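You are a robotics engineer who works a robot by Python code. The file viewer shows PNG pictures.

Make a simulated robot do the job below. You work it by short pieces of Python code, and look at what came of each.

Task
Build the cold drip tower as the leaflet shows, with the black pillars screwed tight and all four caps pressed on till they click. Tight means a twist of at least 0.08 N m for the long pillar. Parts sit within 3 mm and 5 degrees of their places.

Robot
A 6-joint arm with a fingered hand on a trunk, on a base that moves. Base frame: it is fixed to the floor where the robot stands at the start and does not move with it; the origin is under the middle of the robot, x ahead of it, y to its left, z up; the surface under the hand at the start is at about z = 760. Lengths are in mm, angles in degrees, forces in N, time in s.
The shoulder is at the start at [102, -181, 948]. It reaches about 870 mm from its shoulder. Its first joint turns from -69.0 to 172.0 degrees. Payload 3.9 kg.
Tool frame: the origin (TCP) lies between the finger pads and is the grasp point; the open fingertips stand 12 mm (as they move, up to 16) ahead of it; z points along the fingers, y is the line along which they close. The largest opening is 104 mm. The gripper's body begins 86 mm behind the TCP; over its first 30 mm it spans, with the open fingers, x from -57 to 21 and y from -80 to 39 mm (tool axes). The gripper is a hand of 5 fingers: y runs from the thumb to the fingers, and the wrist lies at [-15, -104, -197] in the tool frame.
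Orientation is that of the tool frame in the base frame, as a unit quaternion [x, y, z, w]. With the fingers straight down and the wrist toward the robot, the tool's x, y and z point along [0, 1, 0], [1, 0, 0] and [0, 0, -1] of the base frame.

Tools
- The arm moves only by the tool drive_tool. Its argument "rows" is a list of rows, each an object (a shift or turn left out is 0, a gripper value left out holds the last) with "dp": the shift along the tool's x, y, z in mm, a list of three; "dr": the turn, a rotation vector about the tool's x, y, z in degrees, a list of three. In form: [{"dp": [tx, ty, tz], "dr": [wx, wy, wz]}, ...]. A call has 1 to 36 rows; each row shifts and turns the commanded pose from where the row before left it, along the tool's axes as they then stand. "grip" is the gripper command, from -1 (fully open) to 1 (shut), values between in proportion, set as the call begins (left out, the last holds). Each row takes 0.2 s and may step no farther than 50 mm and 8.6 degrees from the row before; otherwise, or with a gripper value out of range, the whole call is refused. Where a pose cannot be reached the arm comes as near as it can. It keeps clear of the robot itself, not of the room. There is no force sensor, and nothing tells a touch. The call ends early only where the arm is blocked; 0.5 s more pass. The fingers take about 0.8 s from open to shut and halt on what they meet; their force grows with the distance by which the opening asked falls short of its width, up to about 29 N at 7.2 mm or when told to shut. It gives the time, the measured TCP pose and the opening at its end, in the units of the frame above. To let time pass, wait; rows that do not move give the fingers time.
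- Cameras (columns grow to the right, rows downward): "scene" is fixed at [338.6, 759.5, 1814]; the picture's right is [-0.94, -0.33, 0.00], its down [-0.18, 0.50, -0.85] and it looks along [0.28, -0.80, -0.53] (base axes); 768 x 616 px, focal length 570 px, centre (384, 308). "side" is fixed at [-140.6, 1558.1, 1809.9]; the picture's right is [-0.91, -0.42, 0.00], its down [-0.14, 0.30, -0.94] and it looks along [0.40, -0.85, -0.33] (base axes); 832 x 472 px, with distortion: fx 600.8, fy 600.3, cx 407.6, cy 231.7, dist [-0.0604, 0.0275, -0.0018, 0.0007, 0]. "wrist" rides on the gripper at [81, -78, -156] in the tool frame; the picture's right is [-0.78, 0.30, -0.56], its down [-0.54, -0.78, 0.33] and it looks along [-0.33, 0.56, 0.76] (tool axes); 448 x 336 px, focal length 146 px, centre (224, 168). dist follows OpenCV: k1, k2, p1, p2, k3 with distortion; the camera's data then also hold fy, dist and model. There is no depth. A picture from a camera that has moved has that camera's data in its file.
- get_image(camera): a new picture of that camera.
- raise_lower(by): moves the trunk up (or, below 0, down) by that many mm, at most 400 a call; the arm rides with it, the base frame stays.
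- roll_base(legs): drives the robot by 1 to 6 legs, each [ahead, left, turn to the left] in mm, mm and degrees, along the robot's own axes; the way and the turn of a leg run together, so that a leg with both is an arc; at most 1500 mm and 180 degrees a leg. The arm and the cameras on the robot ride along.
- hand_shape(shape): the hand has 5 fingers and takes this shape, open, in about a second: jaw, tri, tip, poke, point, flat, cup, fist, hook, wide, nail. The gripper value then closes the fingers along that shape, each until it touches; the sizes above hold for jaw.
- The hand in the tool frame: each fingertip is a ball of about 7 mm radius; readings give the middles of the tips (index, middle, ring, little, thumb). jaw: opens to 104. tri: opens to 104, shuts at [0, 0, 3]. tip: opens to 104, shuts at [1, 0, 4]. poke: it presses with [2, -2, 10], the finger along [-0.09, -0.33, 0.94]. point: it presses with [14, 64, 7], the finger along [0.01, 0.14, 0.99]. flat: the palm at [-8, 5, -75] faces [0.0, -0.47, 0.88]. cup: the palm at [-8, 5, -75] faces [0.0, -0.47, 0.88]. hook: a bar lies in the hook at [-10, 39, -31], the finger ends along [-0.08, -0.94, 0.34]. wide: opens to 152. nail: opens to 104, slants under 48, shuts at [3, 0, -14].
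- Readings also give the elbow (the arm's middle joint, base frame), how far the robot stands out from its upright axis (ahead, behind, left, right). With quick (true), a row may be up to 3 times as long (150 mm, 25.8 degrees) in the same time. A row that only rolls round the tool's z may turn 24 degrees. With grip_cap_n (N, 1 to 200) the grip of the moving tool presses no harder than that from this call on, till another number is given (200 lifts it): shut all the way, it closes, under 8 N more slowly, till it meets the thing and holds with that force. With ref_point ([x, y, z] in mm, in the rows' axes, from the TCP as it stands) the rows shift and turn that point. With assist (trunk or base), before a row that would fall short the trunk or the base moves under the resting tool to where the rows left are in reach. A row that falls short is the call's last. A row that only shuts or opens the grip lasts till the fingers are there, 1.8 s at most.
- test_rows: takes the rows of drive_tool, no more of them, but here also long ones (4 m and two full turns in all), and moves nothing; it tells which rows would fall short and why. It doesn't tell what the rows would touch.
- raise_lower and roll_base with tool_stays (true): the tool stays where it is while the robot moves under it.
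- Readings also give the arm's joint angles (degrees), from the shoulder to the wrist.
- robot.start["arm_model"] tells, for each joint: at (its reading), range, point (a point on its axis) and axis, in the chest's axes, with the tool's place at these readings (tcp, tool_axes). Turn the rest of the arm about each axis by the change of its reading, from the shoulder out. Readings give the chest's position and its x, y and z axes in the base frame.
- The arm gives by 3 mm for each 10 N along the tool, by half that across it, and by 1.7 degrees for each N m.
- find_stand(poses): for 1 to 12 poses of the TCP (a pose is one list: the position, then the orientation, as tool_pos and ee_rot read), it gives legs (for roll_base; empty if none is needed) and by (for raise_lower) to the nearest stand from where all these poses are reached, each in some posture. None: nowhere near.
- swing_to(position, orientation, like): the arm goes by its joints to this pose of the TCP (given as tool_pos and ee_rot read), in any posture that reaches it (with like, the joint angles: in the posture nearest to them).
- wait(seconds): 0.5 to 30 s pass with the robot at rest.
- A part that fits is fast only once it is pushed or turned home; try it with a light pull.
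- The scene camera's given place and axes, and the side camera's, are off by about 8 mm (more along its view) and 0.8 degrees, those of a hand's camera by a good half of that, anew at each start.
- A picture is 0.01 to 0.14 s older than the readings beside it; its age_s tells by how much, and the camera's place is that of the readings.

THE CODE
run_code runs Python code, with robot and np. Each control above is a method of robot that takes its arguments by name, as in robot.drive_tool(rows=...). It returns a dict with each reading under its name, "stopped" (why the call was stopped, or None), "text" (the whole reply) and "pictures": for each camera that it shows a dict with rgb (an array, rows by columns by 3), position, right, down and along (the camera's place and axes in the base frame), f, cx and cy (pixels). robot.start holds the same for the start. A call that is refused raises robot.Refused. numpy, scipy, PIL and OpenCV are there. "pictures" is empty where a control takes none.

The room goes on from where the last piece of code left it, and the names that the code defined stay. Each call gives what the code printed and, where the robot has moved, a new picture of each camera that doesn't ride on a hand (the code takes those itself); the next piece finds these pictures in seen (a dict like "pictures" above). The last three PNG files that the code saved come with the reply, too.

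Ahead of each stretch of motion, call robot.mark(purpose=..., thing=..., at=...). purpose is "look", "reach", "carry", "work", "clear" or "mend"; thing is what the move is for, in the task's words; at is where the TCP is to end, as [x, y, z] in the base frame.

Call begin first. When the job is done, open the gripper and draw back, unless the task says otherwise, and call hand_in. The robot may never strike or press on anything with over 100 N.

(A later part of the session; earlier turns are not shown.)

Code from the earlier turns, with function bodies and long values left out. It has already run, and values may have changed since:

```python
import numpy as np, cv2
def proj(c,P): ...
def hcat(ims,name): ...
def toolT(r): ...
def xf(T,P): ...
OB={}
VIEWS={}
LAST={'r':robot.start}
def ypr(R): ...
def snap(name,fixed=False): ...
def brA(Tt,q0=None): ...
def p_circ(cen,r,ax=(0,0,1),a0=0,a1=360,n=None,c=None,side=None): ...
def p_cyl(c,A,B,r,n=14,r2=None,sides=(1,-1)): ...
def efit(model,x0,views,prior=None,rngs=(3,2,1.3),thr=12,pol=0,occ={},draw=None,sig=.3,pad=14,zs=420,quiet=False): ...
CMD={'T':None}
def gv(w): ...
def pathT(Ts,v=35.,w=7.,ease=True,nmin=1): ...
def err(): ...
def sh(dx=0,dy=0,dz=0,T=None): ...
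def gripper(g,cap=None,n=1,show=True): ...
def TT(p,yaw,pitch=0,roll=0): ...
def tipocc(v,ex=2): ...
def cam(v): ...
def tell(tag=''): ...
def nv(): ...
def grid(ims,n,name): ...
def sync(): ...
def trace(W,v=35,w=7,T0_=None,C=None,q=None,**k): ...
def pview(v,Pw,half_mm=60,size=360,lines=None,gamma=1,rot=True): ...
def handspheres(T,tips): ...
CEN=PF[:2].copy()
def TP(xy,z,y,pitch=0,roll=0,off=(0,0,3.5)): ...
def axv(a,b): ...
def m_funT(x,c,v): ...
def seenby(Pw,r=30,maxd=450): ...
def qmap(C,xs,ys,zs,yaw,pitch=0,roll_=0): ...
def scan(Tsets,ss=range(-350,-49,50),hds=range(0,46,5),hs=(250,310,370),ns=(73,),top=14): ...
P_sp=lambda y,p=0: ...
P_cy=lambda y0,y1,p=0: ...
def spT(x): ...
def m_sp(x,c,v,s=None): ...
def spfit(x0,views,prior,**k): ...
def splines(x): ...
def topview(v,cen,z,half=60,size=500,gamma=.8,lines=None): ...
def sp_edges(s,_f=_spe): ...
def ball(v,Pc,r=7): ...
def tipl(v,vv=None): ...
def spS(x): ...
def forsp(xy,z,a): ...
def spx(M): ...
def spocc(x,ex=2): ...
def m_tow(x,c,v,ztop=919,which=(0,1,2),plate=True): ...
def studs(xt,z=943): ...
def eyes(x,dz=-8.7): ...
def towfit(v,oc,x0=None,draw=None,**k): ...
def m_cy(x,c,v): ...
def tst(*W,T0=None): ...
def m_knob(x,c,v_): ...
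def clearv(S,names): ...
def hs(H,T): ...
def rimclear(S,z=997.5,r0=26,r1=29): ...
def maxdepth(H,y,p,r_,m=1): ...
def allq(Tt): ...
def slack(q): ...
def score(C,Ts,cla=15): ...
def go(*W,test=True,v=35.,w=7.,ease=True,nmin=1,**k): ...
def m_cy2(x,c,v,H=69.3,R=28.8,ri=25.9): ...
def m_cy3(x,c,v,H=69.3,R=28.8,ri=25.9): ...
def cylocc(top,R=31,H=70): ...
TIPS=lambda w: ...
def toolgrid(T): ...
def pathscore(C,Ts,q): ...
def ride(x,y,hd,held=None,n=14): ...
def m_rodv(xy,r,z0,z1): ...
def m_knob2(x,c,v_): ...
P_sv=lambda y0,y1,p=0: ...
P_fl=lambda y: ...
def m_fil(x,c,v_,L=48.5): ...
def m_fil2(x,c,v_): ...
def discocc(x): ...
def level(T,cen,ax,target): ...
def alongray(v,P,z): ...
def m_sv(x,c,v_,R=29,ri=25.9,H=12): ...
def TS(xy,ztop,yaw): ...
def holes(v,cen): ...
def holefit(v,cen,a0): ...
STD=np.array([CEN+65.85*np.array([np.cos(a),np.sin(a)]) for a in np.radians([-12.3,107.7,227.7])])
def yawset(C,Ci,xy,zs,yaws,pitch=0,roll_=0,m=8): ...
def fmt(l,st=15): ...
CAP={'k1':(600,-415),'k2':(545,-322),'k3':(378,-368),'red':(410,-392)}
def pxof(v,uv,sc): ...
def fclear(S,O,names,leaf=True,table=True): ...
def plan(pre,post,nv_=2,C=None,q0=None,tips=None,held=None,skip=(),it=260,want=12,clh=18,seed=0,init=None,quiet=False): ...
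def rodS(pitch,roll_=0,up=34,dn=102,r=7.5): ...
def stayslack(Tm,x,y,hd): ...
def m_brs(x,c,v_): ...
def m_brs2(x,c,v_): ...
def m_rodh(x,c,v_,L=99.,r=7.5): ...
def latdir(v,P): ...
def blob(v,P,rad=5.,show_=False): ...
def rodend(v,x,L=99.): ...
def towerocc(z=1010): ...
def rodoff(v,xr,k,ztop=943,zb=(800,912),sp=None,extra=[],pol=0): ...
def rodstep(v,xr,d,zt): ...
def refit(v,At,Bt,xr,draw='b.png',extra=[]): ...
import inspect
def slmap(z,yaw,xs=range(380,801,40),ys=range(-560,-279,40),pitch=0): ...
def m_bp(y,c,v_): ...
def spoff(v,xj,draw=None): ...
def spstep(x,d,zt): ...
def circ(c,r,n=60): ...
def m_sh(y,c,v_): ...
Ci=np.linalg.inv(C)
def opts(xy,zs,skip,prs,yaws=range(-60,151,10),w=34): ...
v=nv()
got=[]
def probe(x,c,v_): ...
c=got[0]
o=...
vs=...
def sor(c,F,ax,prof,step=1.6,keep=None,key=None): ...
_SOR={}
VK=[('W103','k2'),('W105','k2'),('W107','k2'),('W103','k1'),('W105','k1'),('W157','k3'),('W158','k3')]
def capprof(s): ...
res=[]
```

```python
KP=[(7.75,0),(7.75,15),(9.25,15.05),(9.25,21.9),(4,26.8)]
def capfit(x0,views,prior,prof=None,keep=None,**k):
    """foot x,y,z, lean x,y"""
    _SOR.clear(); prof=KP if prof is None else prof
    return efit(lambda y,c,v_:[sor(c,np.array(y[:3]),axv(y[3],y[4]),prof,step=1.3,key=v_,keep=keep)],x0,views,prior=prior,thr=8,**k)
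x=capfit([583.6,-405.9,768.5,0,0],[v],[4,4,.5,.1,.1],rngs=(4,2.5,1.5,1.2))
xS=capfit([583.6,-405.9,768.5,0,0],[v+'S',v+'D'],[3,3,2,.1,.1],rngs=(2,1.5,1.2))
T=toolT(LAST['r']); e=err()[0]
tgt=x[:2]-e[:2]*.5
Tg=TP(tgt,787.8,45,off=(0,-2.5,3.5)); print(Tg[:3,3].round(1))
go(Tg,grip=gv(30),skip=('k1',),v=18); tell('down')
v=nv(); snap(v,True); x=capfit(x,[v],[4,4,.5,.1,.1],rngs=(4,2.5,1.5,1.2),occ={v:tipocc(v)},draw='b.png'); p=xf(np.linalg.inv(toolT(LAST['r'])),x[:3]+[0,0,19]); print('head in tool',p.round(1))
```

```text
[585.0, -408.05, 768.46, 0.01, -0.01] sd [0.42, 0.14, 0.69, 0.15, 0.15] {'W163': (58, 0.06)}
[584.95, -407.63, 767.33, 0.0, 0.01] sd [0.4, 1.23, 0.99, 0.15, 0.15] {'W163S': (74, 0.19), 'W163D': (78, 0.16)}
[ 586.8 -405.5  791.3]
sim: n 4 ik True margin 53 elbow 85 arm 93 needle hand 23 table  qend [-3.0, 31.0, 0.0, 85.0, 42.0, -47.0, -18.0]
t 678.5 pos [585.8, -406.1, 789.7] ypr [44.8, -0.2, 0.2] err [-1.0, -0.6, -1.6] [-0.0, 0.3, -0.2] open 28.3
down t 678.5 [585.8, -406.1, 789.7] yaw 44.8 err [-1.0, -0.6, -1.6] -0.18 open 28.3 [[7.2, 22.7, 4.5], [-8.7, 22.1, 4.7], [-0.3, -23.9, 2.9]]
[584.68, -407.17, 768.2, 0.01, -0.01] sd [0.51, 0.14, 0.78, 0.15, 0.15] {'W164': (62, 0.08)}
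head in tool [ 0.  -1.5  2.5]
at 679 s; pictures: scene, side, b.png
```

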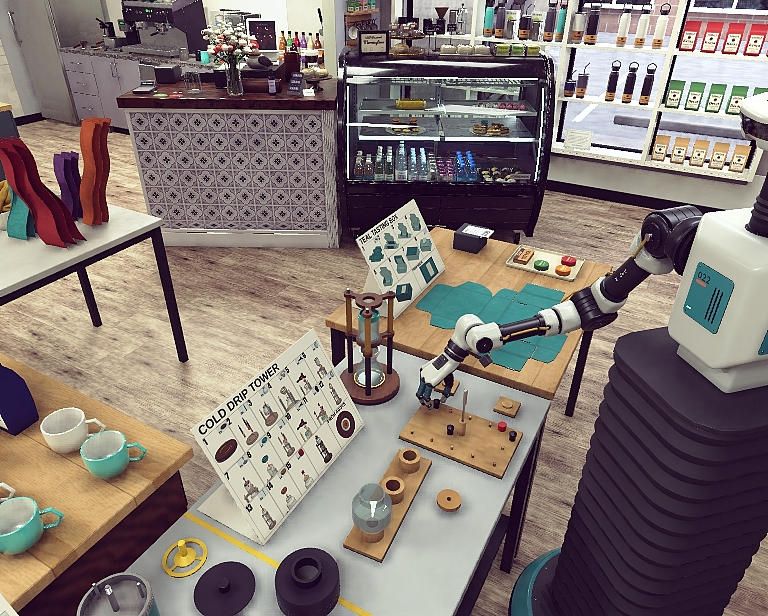

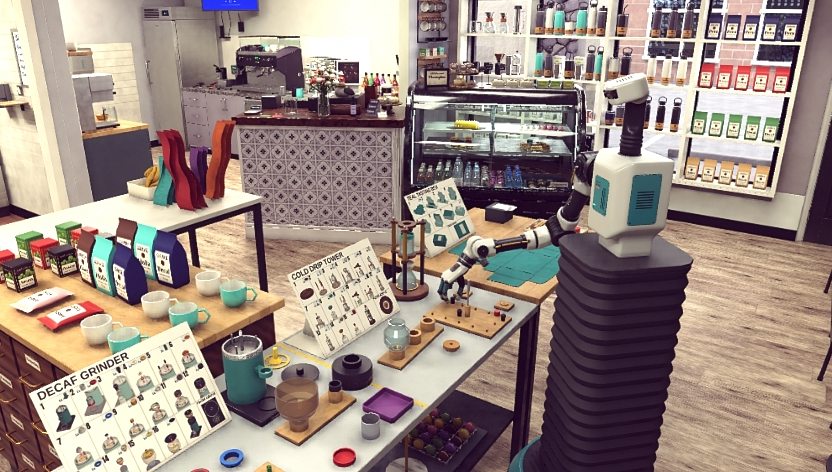

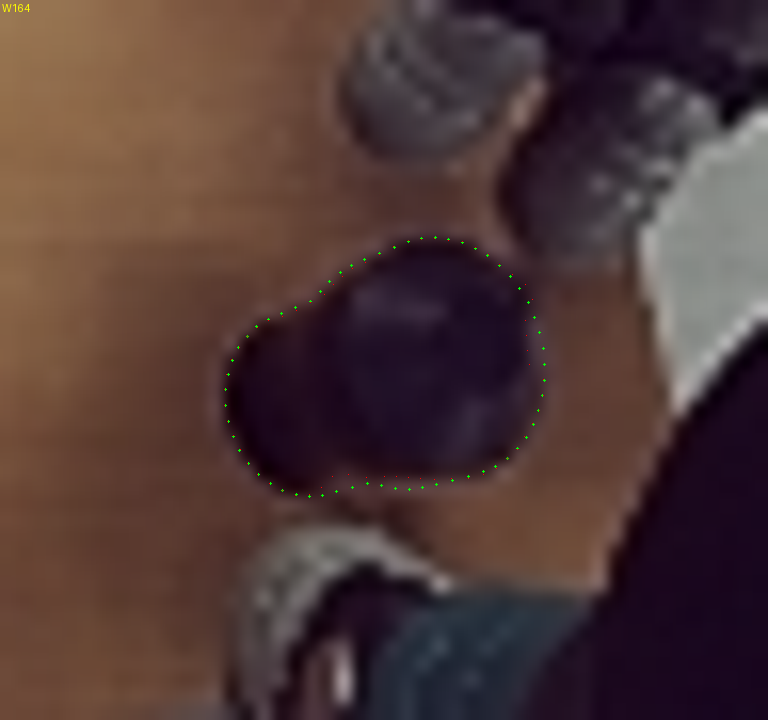

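```python
gripper(1,20,show=False); tell('grip')
v=nv(); snap(v,True); x=capfit(x,[v],[2,2,.5,4,4],rngs=(3,2,1.5,1.2),occ={v:tipocc(v)},draw='b.png'); p=xf(np.linalg.inv(toolT(LAST['r'])),x[:3]+axv(x[3],x[4])*19); print('head in tool',p.round(1))
hcat([pview(v,[*x[:2],783],28,700,gamma=.6),pview(v+'S',[*x[:2],783],28,700,gamma=.6)],'a.png')
HC=np.array([[0,-2,4,9.5],[0,-2,15,8]],float)
ThA=TP(STD[1],1050.3+19+24,45,off=(0,-2,3.5))
W=plan([sh(0,0,25)],[sh(0,0,8,ThA),ThA],nv_=2,held=HC,skip=('k1',),init=[(640,-395,940,45),(720,-385,1080,45)],it=200,clh=20)
trace(W,held=HC,skip=('k1',))
```

```text
grip t 679.9 [586.2, -406.0, 790.2] yaw 44.8 err [-0.6, -0.5, -1.1] -0.18 open 8.6 [[9.1, 11.9, 5.4], [-9.0, 10.1, 3.1], [-1.5, -13.0, 2.6]]
[585.84, -408.18, 768.28, 8.88, 8.22] sd [0.57, 0.37, 0.74, 3.35, 2.06] {'W165': (35, 0.06)}
head in tool [-1.4  2.2  3.3]
plan [[639, -400, 932, 57], [725, -385, 1077, 49]] [np.float64(13.3), np.float64(30.8), (18.8, 'bAs'), np.int64(9)]
sim: n 13 ik True margin 31 elbow 64 arm 89 e2B hand 19 bAs held 11 bAs qend [49.0, 36.0, 0.0, 64.0, 42.0, -83.0, -24.0]
   [(33, 88, -48), (40, 94, -54), (45, 92, -62), (47, 91, -69), (46, 88, -77), (40, 76, -84), (36, 63, -83)]
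at 680 s; pictures: scene, side, b.png, a.png
```

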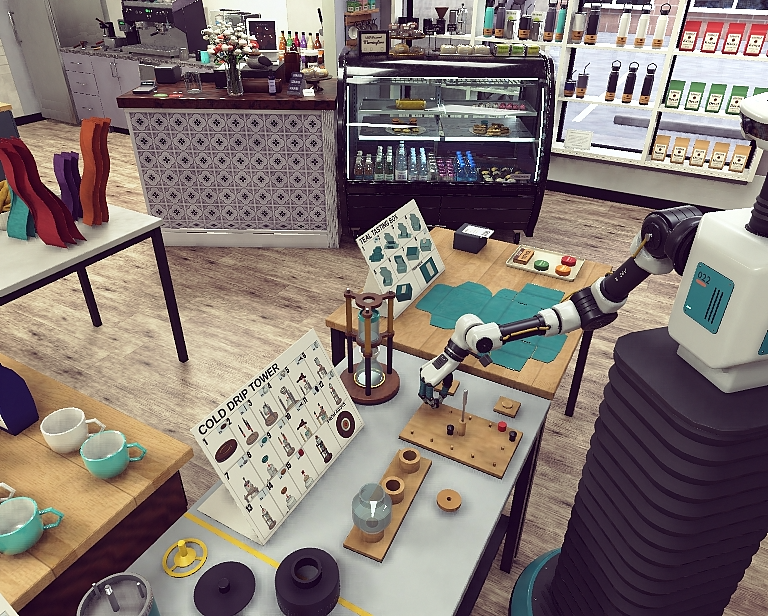

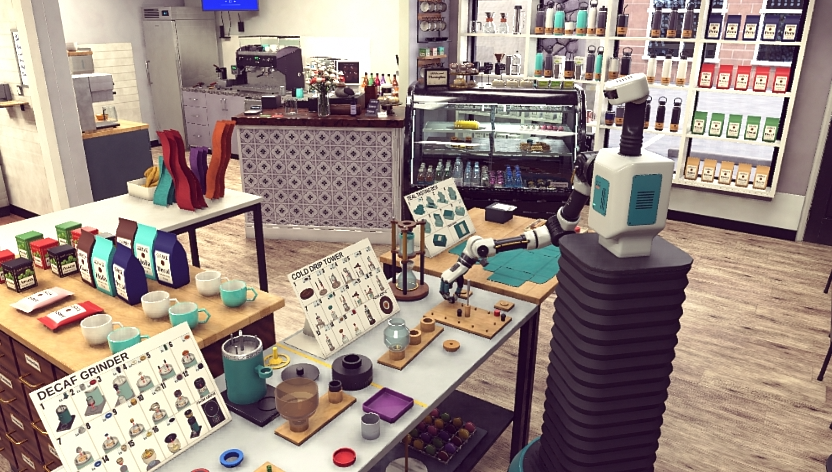

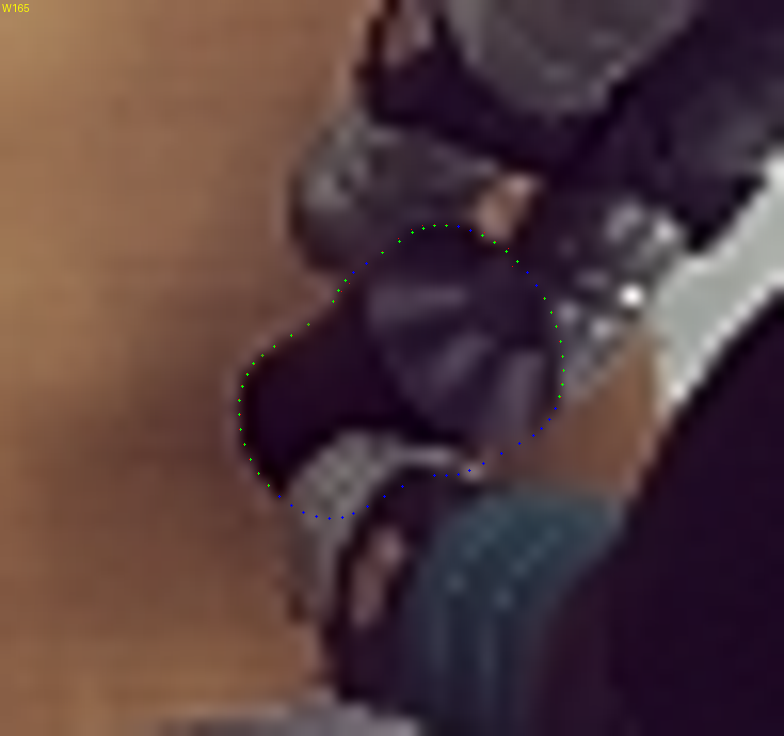

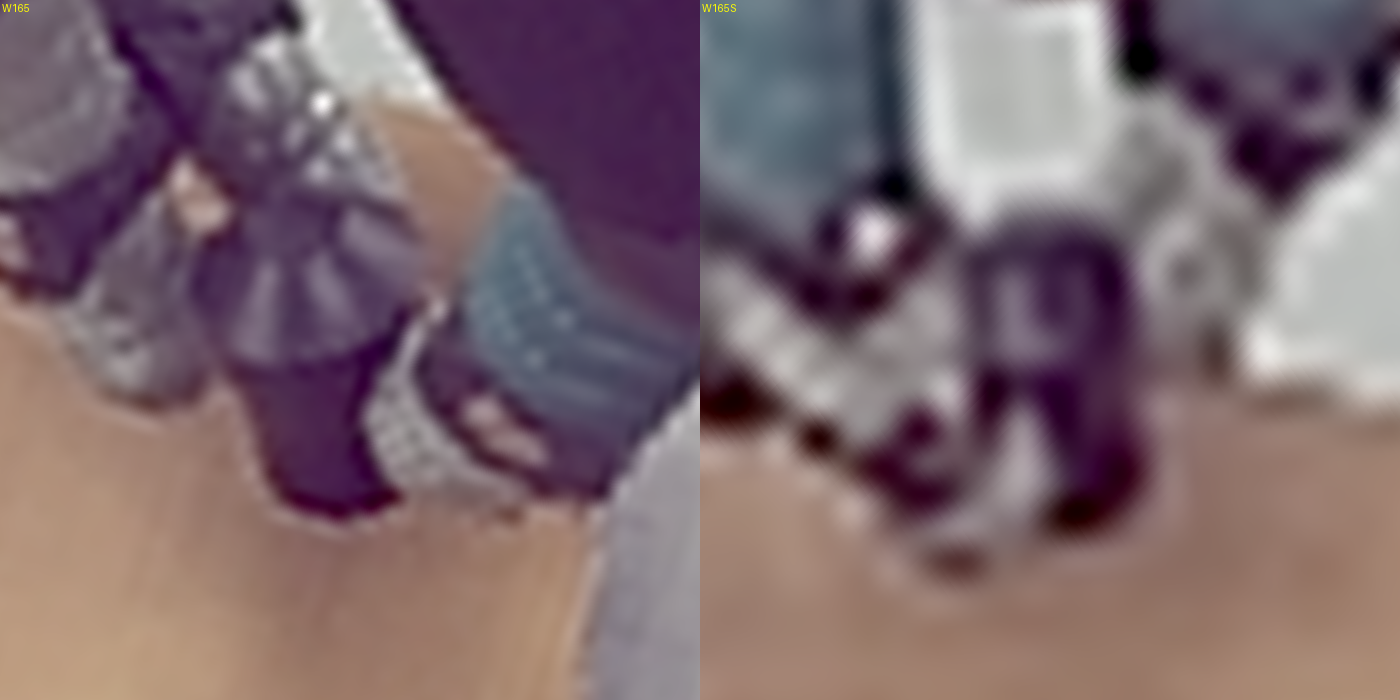

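```python
def capfit(x0,views,prior,prof=None,keep=None,ridge=True,**k):
    _SOR.clear(); pf=KP if prof is None else prof
    def m(y,c,v_):
        F=np.array(y[:3]); ax=axv(y[3],y[4]); o=[sor(c,F,ax,pf,step=1.3,key=v_,keep=keep)]
        if ridge and VIEWS[v_][0]=='W': o.append(p_circ(F+ax*pf[-2][1],pf[-2][0],ax,c=c,side='near',a1=55,n=9))
        return o
    return efit(m,x0,views,prior=prior,thr=k.pop('thr',6),**k)
print(tipocc(v).round().astype(int).tolist()[:40])
x=capfit(x,[v],[2,2,.5,6,6],rngs=(2,1.5,1.2),occ={v:tipocc(v)},draw='b.png'); T=toolT(LAST['r']); print('axis in tool',(T[:3,:3].T@axv(x[3],x[4])).round(3),'foot',xf(np.linalg.inv(T),x[:3]).round(1))
```

```text
[[524, -490, 987, 44], [533, -480, 969, 42], [543, -470, 951, 40], [553, -460, 932, 38], [474, -403, 946, 25], [477, -416, 960, 25], [580, -463, 922, 22], [585, -458, 916, 22], [591, -454, 909, 21], [596, -449, 903, 20], [602, -445, 896, 20], [608, -441, 890, 20], [613, -436, 883, 19], [619, -432, 877, 18], [625, -427, 870, 18], [571, -454, 922, 22], [577, -449, 916, 22], [582, -444, 910, 21], [588, -439, 904, 21], [594, -433, 897, 20], [599, -428, 891, 20], [605, -423, 885, 19], [611, -418, 879, 19], [616, -413, 872, 18], [622, -407, 866, 18], [563, -446, 922, 22], [569, -440, 916, 22], [574, -434, 909, 21], [580, -428, 903, 21], [586, -422, 896, 20], [592, -416, 890, 20], [597, -410, 884, 19], [603, -404, 877, 19], [609, -398, 871, 18], [615, -392, 864, 18], [554, -437, 922, 22], [559, -431, 916, 22], [565, -425, 910, 21], [570, -419, 904, 21], [575, -413, 898, 20]]
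[585.91, -408.16, 768.36, 8.06, 8.43] sd [0.56, 0.33, 0.72, 2.1, 1.76] {'W165': (42, 0.08)}
axis in tool [ 0.   0.2 -1. ] foot [-1.4 -1.7 21.8]
at 680 s; pictures: b.png
```

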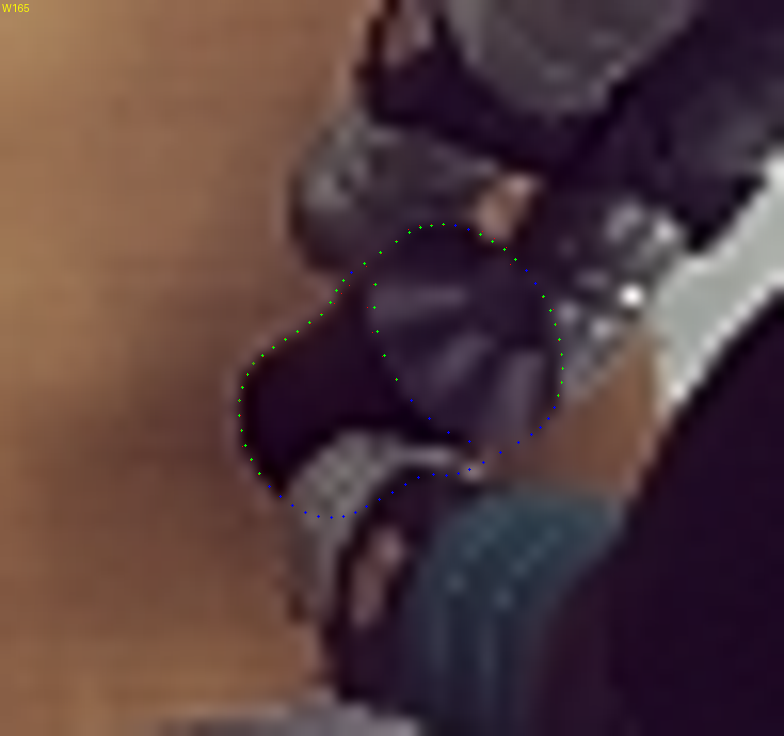

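```python
T=toolT(LAST['r']); Ft=xf(np.linalg.inv(T),x[:3]); At_=T[:3,:3].T@axv(x[3],x[4])
def capT(xy,z,yaw,Ft,At_):
    """tool pose that holds the cap upright with its foot at xy,z"""
    T=TT((0,0,0),yaw); return level(T,xf(T,Ft),T[:3,:3]@At_,[xy[0],xy[1],z])
def capx(T,Ft,At_): a=T[:3,:3]@At_; return np.r_[xf(T,Ft),np.degrees(a[0]/a[2]),np.degrees(a[1]/a[2])]
robot.mark(purpose='carry',thing='black cap',at=capT(STD[0],1050.3,15,Ft,At_)[:3,3].round(1).tolist())
Tn=level(T,x[:3],axv(x[3],x[4]),x[:3]+[-.3,.3,3]); T1=Tn@np.linalg.inv(T)@CMD['T']
go(T1,sh(0,0,24,T1),check=False,v=10,w=5); tell('lift')
v=nv(); snap(v,True); x=capfit(capx(toolT(LAST['r']),Ft,At_),[v],[1.5,1.5,.7,6,6],rngs=(3,2,1.5,1.2),occ={v:tipocc(v)},draw='b.png'); T=toolT(LAST['r']); print('axis in tool',np.degrees(T[:3,:3].T@axv(x[3],x[4])).round(1),'foot',xf(np.linalg.inv(T),x[:3]).round(1))
hcat([pview(w,x[:3]+[0,0,14],28,500,gamma=.6) for w in (v,v+'S',v+'D')],'a.png')
```

```text
t 681.6 pos [583.5, -408.9, 817.2] ypr [45.1, 11.4, 0.3] err [0.2, -0.3, -1.1] [-0.1, 0.1, 0.1] open 6.9
lift t 681.6 [583.5, -408.9, 817.2] yaw 45.1 err [0.2, -0.3, -1.1] 0.11 open 6.9 [[9.2, 13.5, 5.5], [-10.2, 7.1, 1.8], [-1.5, -9.5, 1.9]]
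[585.6, -405.49, 800.91, -0.25, 0.54] sd [1.35, 0.45, 1.71, 2.34, 1.58] {'W166': (49, 0.12)}
axis in tool [  0.8  11.6 -56.1] foot [ 0.8  0.6 16.7]
at 682 s; pictures: scene, side, b.png, a.png
```

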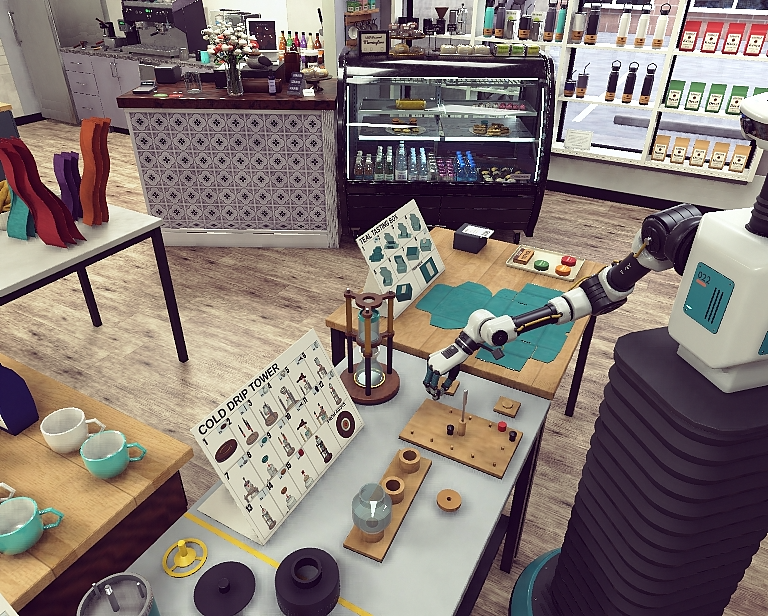

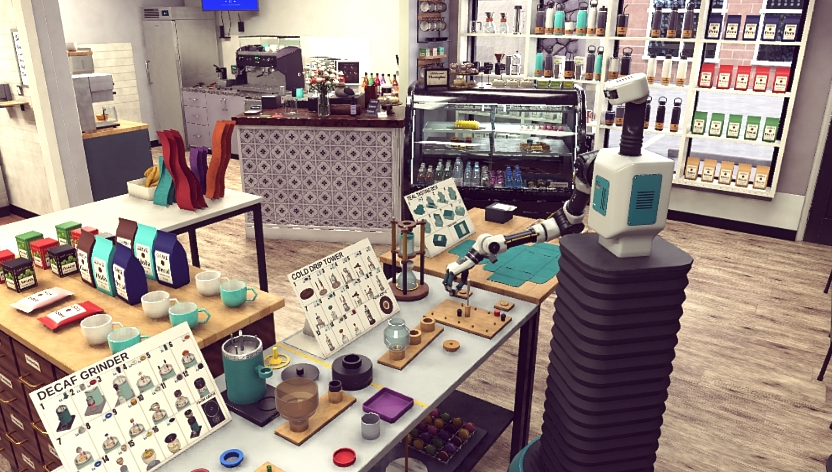

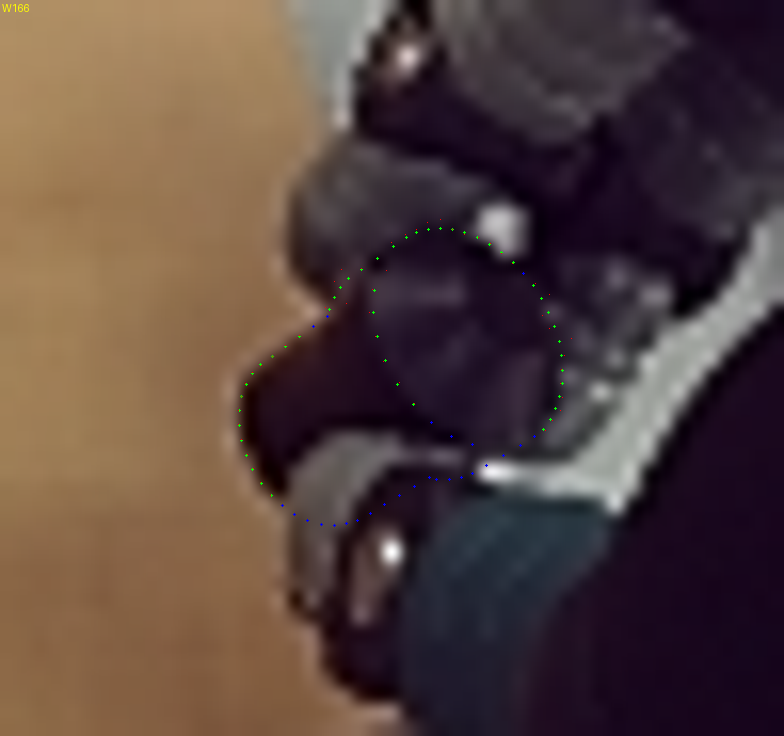

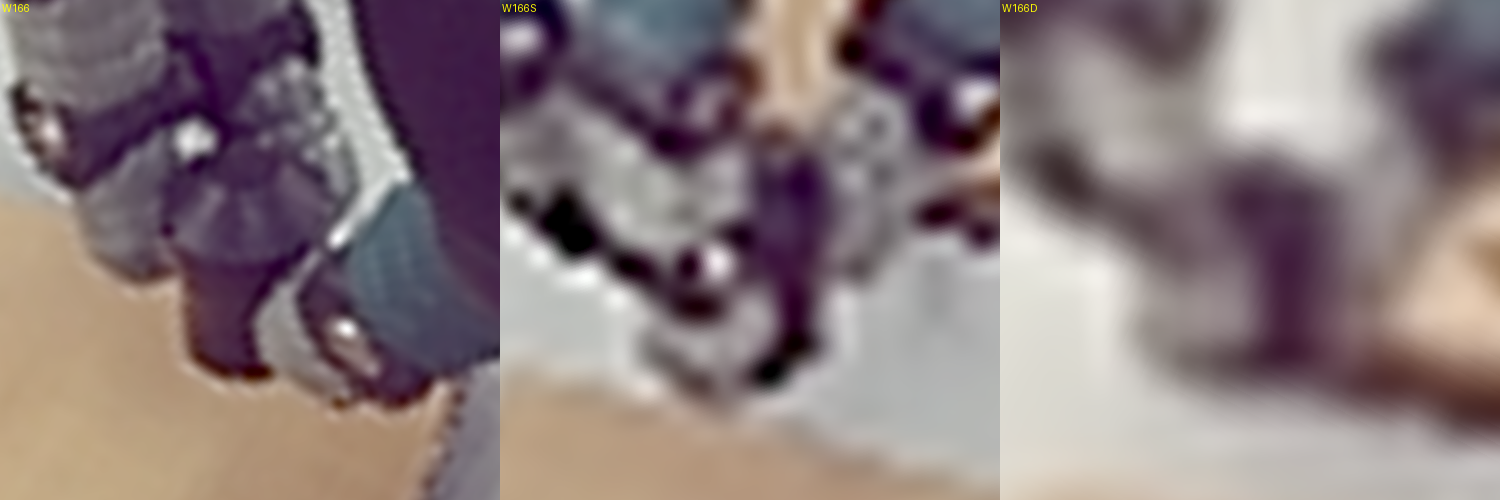

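```python
del OB['k1']
HC=np.array([[*(Ft+At_*z),r] for z,r in ((7,8),(19,9.5))])
ThC=capT(STD[0],1073,15,Ft,At_); print(ThC[:3,3].round(1),ypr(ThC[:3,:3]).round(1))
W=plan([CMD['T']],[sh(0,0,8,ThC),ThC],nv_=2,held=HC,init=[(640,-400,940,42),(735,-430,1095,28)],it=250,clh=20)
Ts=pathT(W,15,4,False); sl=[round(slack(brA(Ci@T))) for T in Ts]; print(sl); assert min(sl)>7
go(*W[1:],held=HC,v=36); tell('hover')
v=nv(); snap(v,True); x0=capx(toolT(LAST['r']),Ft,At_); print(x0.round(1))
hcat([pview(w,x0[:3]+[0,0,2],36,500,gamma=.7) for w in (v,v+'S',v+'D')],'a.png')
```

```text
[ 857.  -455.6 1094.7] [15.  11.4  0.4]
plan [[643, -427, 950, 37], [774, -453, 1102, 26]] [np.float64(16.2), np.float64(16.1), (17.0, 'bCs'), np.int64(11)]
[17, 17, 18, 18, 19, 19, 20, 21, 21, 22, 23, 21, 19, 18, 17, 16, 15, 15, 16, 17, 19, 22, 25, 28, 31, 33, 36, 38, 33, 29]
sim: n 14 ik True margin 41 elbow 52 arm 132 needle hand 19 sp2 held 9 bCs qend [50.0, 39.0, 0.0, 52.0, 28.0, -59.0, -4.0]
t 685.5 pos [857.9, -458.4, 1094.5] ypr [15.0, 11.5, 0.6] err [0.9, -2.8, -0.2] [0.3, -0.0, 0.1] open 5.5
hover t 685.5 [857.9, -458.4, 1094.5] yaw 15.0 err [0.9, -2.8, -0.2] 0.13 open 5.5 [[7.1, 11.7, 4.0], [-9.4, 6.3, 3.1], [-1.5, -9.9, 2.5]]
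[ 860.8 -458.8 1072.8   -0.    -0.3]
at 685 s; pictures: scene, side, a.png
```

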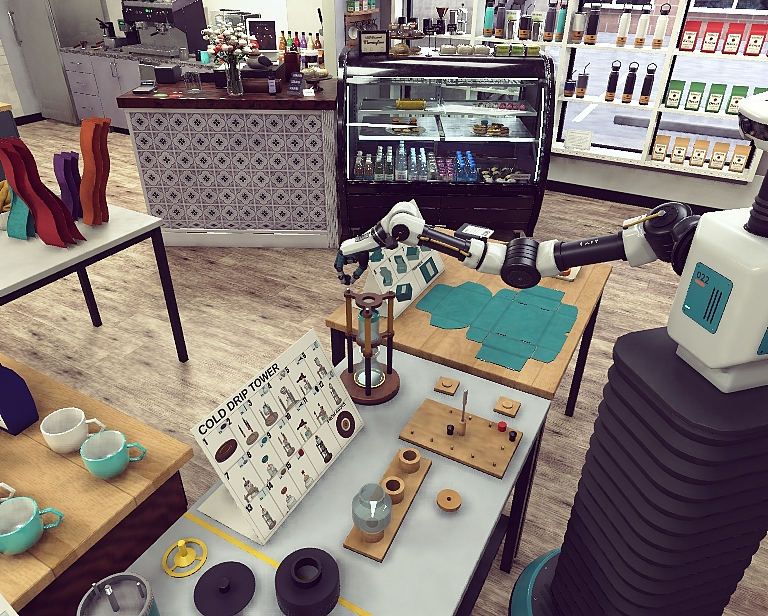

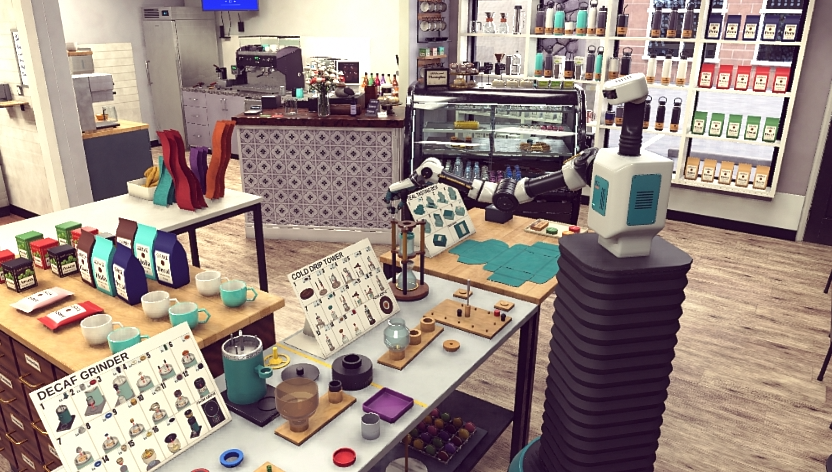

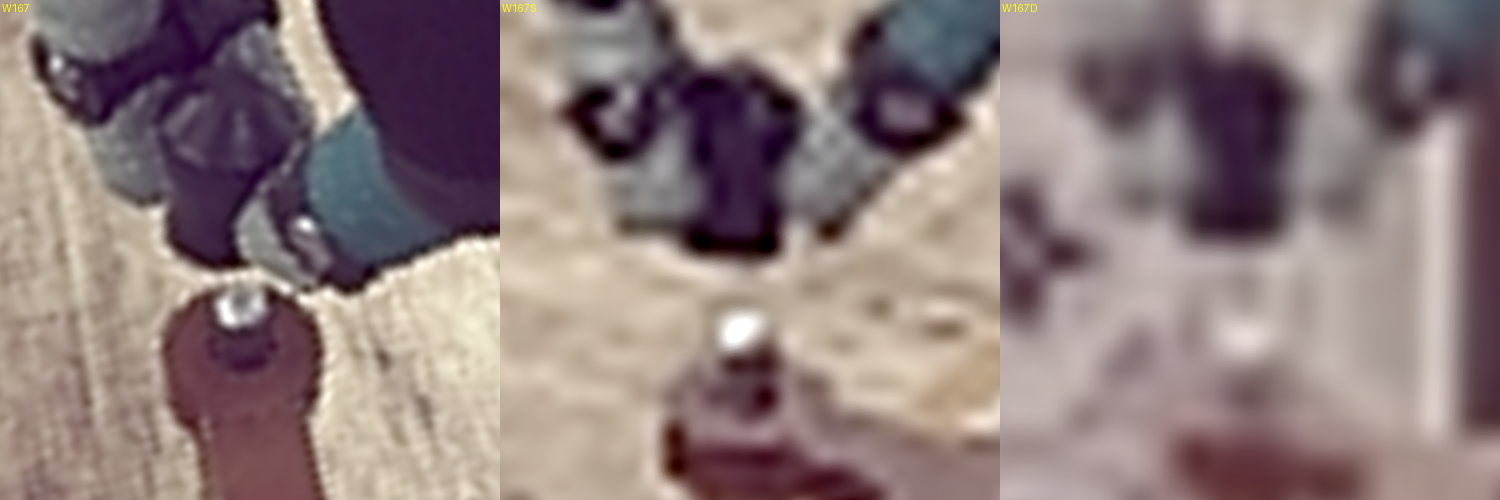

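```python
def vbas(w,P):
    c=np.array(cam(w)['position'],float) if 'cam' in globals() and callable(cam) else None
    return c
def raybas(c,P):
    r=P-np.array(c['position'],float); r/=np.linalg.norm(r); u=np.cross(r,[0,0,1.]); u/=np.linalg.norm(u); return u,np.cross(u,r)
CAMS={}
def thumbocc(v,ex=1.5):
    p=VIEWS[v][1]; H=handspheres(p['T'],p['tips']); return H
def capmulti(v,x0,prof=None,lp=3.,draw=None,ws=None,ridge=True,occF=True):
    """lean shared by the pictures, place free in each"""
    _SOR.clear(); pf=KP if prof is None else prof; ws=[v,v+'S',v+'D'] if ws is None else ws; P0=np.array(x0[:3])
    def foot(y,c,w):
        i=ws.index(w); u,t=raybas(c,P0); return P0+u*y[2+2*i]+t*y[3+2*i]
    def m(y,c,w):
        CAMS[w]=c; F=foot(y,c,w); ax=axv(y[0],y[1]); o=[sor(c,F,ax,pf,step=1.3,key=w)]
        if ridge and w==v: o.append(p_circ(F+ax*pf[-2][1],pf[-2][0],ax,c=c,side='near',a1=55,n=9))
        return o
    y=efit(m,[x0[3],x0[4]]+[0,0]*len(ws),ws,prior=[lp,lp]+[3,3]*len(ws),thr=6,rngs=(2.5,1.8,1.3,1.1),occ={w:tipocc(v) for w in (ws if occF else [v])},draw=draw)
    return y[:2],{w:foot(y,CAMS[w],w) for w in ws}
def capoff(v,k,x0,draw='b.png',lp=3.,extra=[]):
    ln,F=capmulti(v,x0,draw=draw,lp=lp); rows=[];rhs=[]; S=np.array([*STD[k],1050.4])
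    capo=np.array([[*(np.array(x0[:3])+[0,0,z]),11] for z in (2,10,20)])
    for w,wt in ((v,1/.25),(v+'S',1/.35),(v+'D',1/.7)):
        oc=np.vstack([tipocc(v),capo]+extra)
        xs=spfit([*CEN,1050.4,-12.35,0,0],[w],[3,3,1,.5 if w==v else .1,.2,.2],occ={w:oc},quiet=True); E=eyes(xs,0)[k]
        u,t=raybas(CAMS[w],S); o=F[w]-E
        if w!=v:
            y=efit(m_bp,[*STD[k],0,0],[w],prior=[2,2,.5,.5],thr=8,rngs=(2.5,1.5,1.2),occ={w:np.vstack([oc,spocc(xs,1),towerocc()])},quiet=True); o2=(F[w][:2]-y[:2])@u[:2]
        else:
            b=blob(w,E+[0,0,12]); o2=(F[w]-b)@u
        print('  ',w,'dir %.0f'%np.degrees(np.arctan2(u[1],u[0])),'lat by eyelet %.2f by stud %.2f'%(o@u,o2),'up %.2f'%(o@t))
        rows+=[u*wt,t*wt*.6]; rhs+=[((o@u+o2)/2 if abs(o@u-o2)<1.3 else o@u)*wt,o@t*wt*.6]
    A=np.array(rows); b=np.array(rhs); d=np.linalg.lstsq(A,b,rcond=None)[0]; print('  foot from eyelet top',d.round(2),'res',(b-A@d).round(1),'sd',np.sqrt(np.diag(np.linalg.inv(A.T@A))).round(2),'lean',ln.round(1)); return d,ln
d,ln=capoff(v,0,x0)
```

```text
[-2.99, -3.0, -2.94, 3.95, -3.13, 3.42, -2.33, 4.6] sd [2.05, 2.14, 0.8, 0.46, 0.46, 0.36, 0.63, 0.48] {'W167': (31, 0.26), 'W167S': (39, 0.05), 'W167D': (39, 0.12)}
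   W167 dir -111 lat by eyelet -1.67 by stud 0.68 up 16.80
   W167S dir -157 lat by eyelet -2.85 by stud -2.98 up 23.47
   W167D dir -154 lat by eyelet -2.65 by stud -2.97 up 26.07
  foot from eyelet top [ 2.5  0.9 26.6] res [ 0.2 -1.  -0.6  0.6 -0.2  0.7] sd [0.4 0.3 0.6] lean [-3. -3.]
at 685 s; pictures: b.png
```

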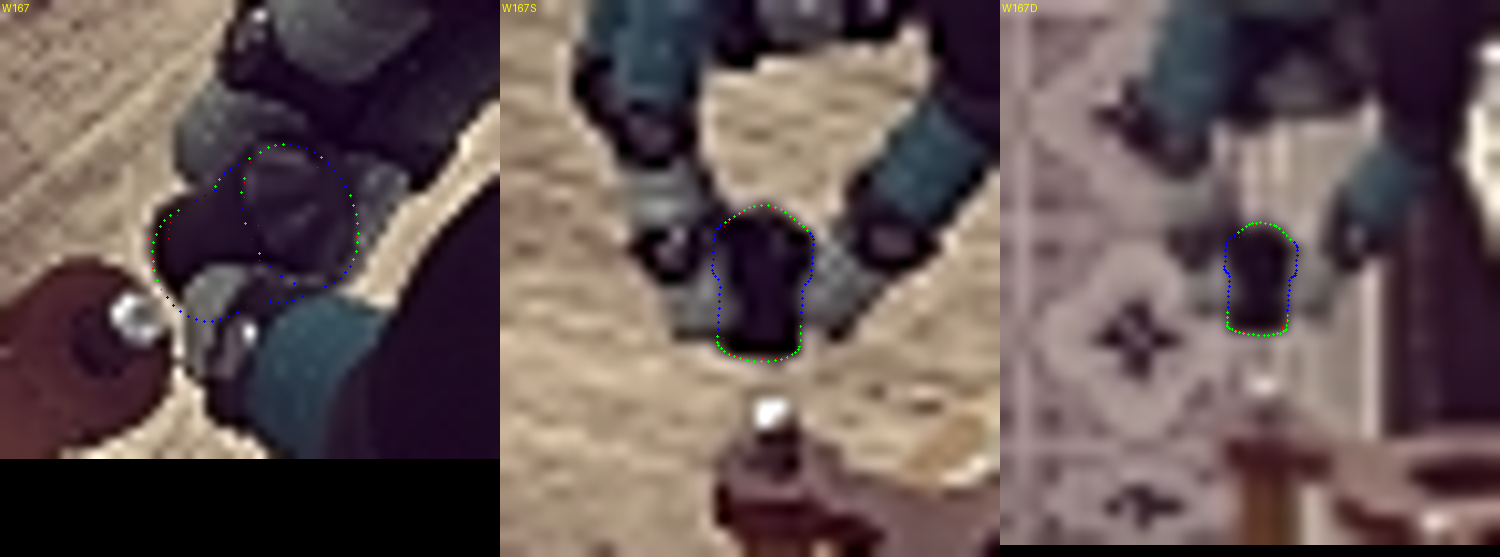

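```python
x1=np.r_[x0[:2]+[1.,2.],x0[2]+4.2,-2,-2]
ln,F=capmulti(v,x1,ws=[v],draw='b.png',lp=4)
d,ln=capoff(v,0,x1,draw='c.png')
hcat([pview(v,[*STD[0],1072],24,750,gamma=.6),pview('W166',xf(VIEWS['W166'][1]['T']@np.linalg.inv(VIEWS[v][1]['T']),[*STD[0],1072]),24,750,gamma=.6)],'a.png')
```

```text
[-11.34, -7.03, -2.47, 1.92] sd [2.47, 1.5, 0.35, 0.38] {'W167': (35, 0.16)}
[-1.87, -5.44, -2.18, 1.25, -1.48, 0.13, -0.68, 0.77] sd [1.55, 1.16, 0.29, 0.3, 0.42, 0.29, 0.62, 0.43] {'W167': (39, 0.14), 'W167S': (41, 0.11), 'W167D': (40, 0.12)}
   W167 dir -111 lat by eyelet -3.19 by stud -0.83 up 16.72
   W167S dir -157 lat by eyelet -2.91 by stud -3.03 up 23.09
   W167D dir -154 lat by eyelet -2.78 by stud -3.10 up 25.79
  foot from eyelet top [ 2.   2.7 27.5] res [ 0.1 -0.3 -0.2  0.2  0.   0.2] sd [0.4 0.3 0.6] lean [-1.9 -5.4]
at 685 s; pictures: b.png, c.png, a.png
```

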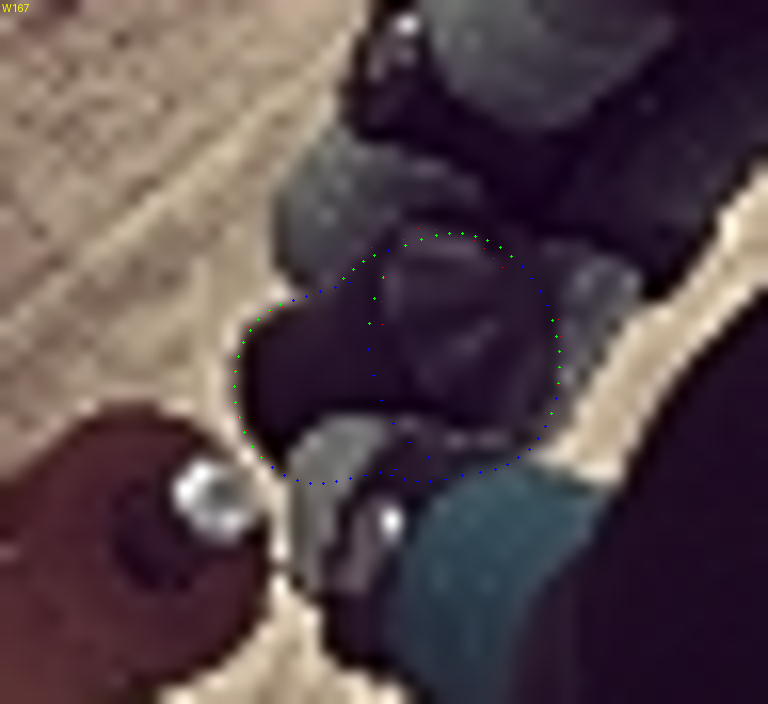

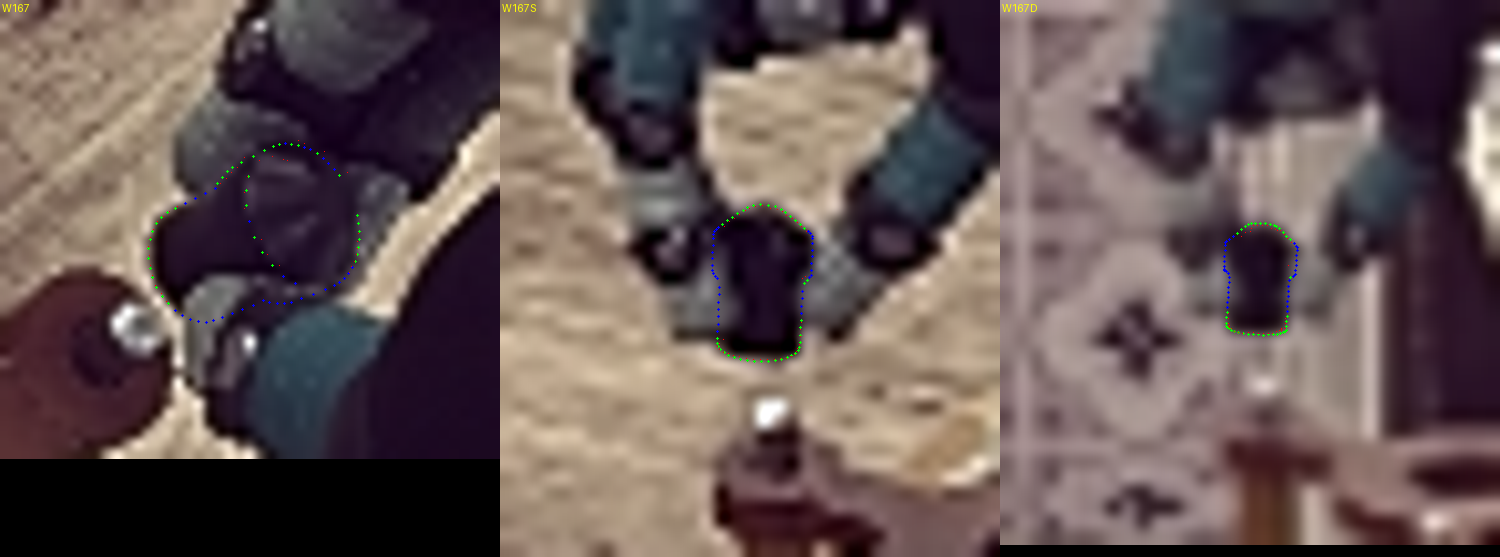

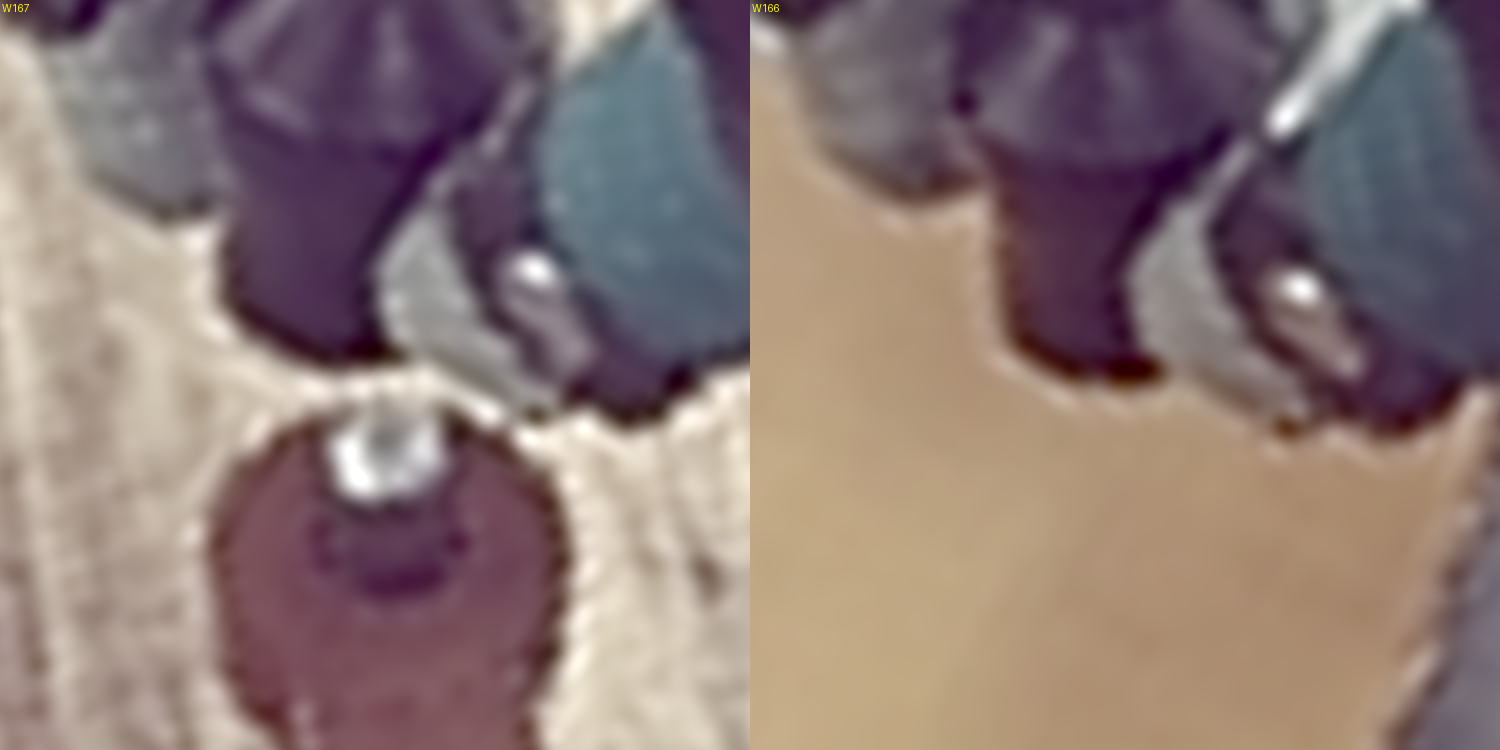

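```python
def capstep(k,d,ln,zf):
    """d: foot from the eyelet top, ln: lean; returns the commanded pose for the foot zf over the eyelet"""
    T=toolT(LAST['r']); F=xf(T,Ft); ax=axv(*ln); Tn=level(T,F,ax,F-d+[0,0,zf]); return Tn@np.linalg.inv(T)@CMD['T']
T=toolT(LAST['r']); Ft=np.array([0.5,1.5,17.]); At_=T[:3,:3].T@axv(-1.9,-5.)
Tn=capstep(0,d,(-1.9,-5.),15.5); print(ypr(Tn[:3,:3]).round(1),slack(brA(Ci@Tn)))
go(Tn,check=False,v=6,w=2.5); tell()
v=nv(); snap(v,True); x0=np.r_[STD[0],1066,0,0]; d,ln=capoff(v,0,x0,draw='b.png')
hcat([pview(w,[*STD[0],1068],30,500,gamma=.7) for w in (v,v+'S',v+'D')],'a.png')
```

```text
[15.7  8.3 -4. ] 25.07336456478957
t 686.6 pos [855.5, -458.8, 1082.5] ypr [16.0, 8.5, -4.0] err [-0.0, -2.0, -0.2] [0.1, -0.2, 0.3] open 5.9
 t 686.6 [855.5, -458.8, 1082.5] yaw 16.0 err [-0.0, -2.0, -0.2] 0.32 open 5.9 [[12.1, 12.1, 4.0], [-8.8, 5.6, 2.1], [-2.6, -6.6, 0.0]]
[3.41, 4.32, 0.91, 2.32, -0.56, 1.12, -1.36, 1.13] sd [1.33, 1.18, 0.34, 0.34, 0.39, 0.32, 0.49, 0.47] {'W168': (47, 0.15), 'W168S': (47, 0.1), 'W168D': (54, 0.14)}
   W168 dir -115 lat by eyelet -1.40 by stud -6.10 up 9.83
   W168S dir -157 lat by eyelet -0.49 by stud -0.46 up 14.01
   W168D dir -154 lat by eyelet -2.11 by stud -2.31 up 15.18
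  foot from eyelet top [ 0.2  1.5 16.7] res [ 0.1 -0.3  0.8  0.4 -2.  -0.2] sd [0.4 0.4 0.6] lean [3.4 4.3]
at 687 s; pictures: scene, side, b.png, a.png
```

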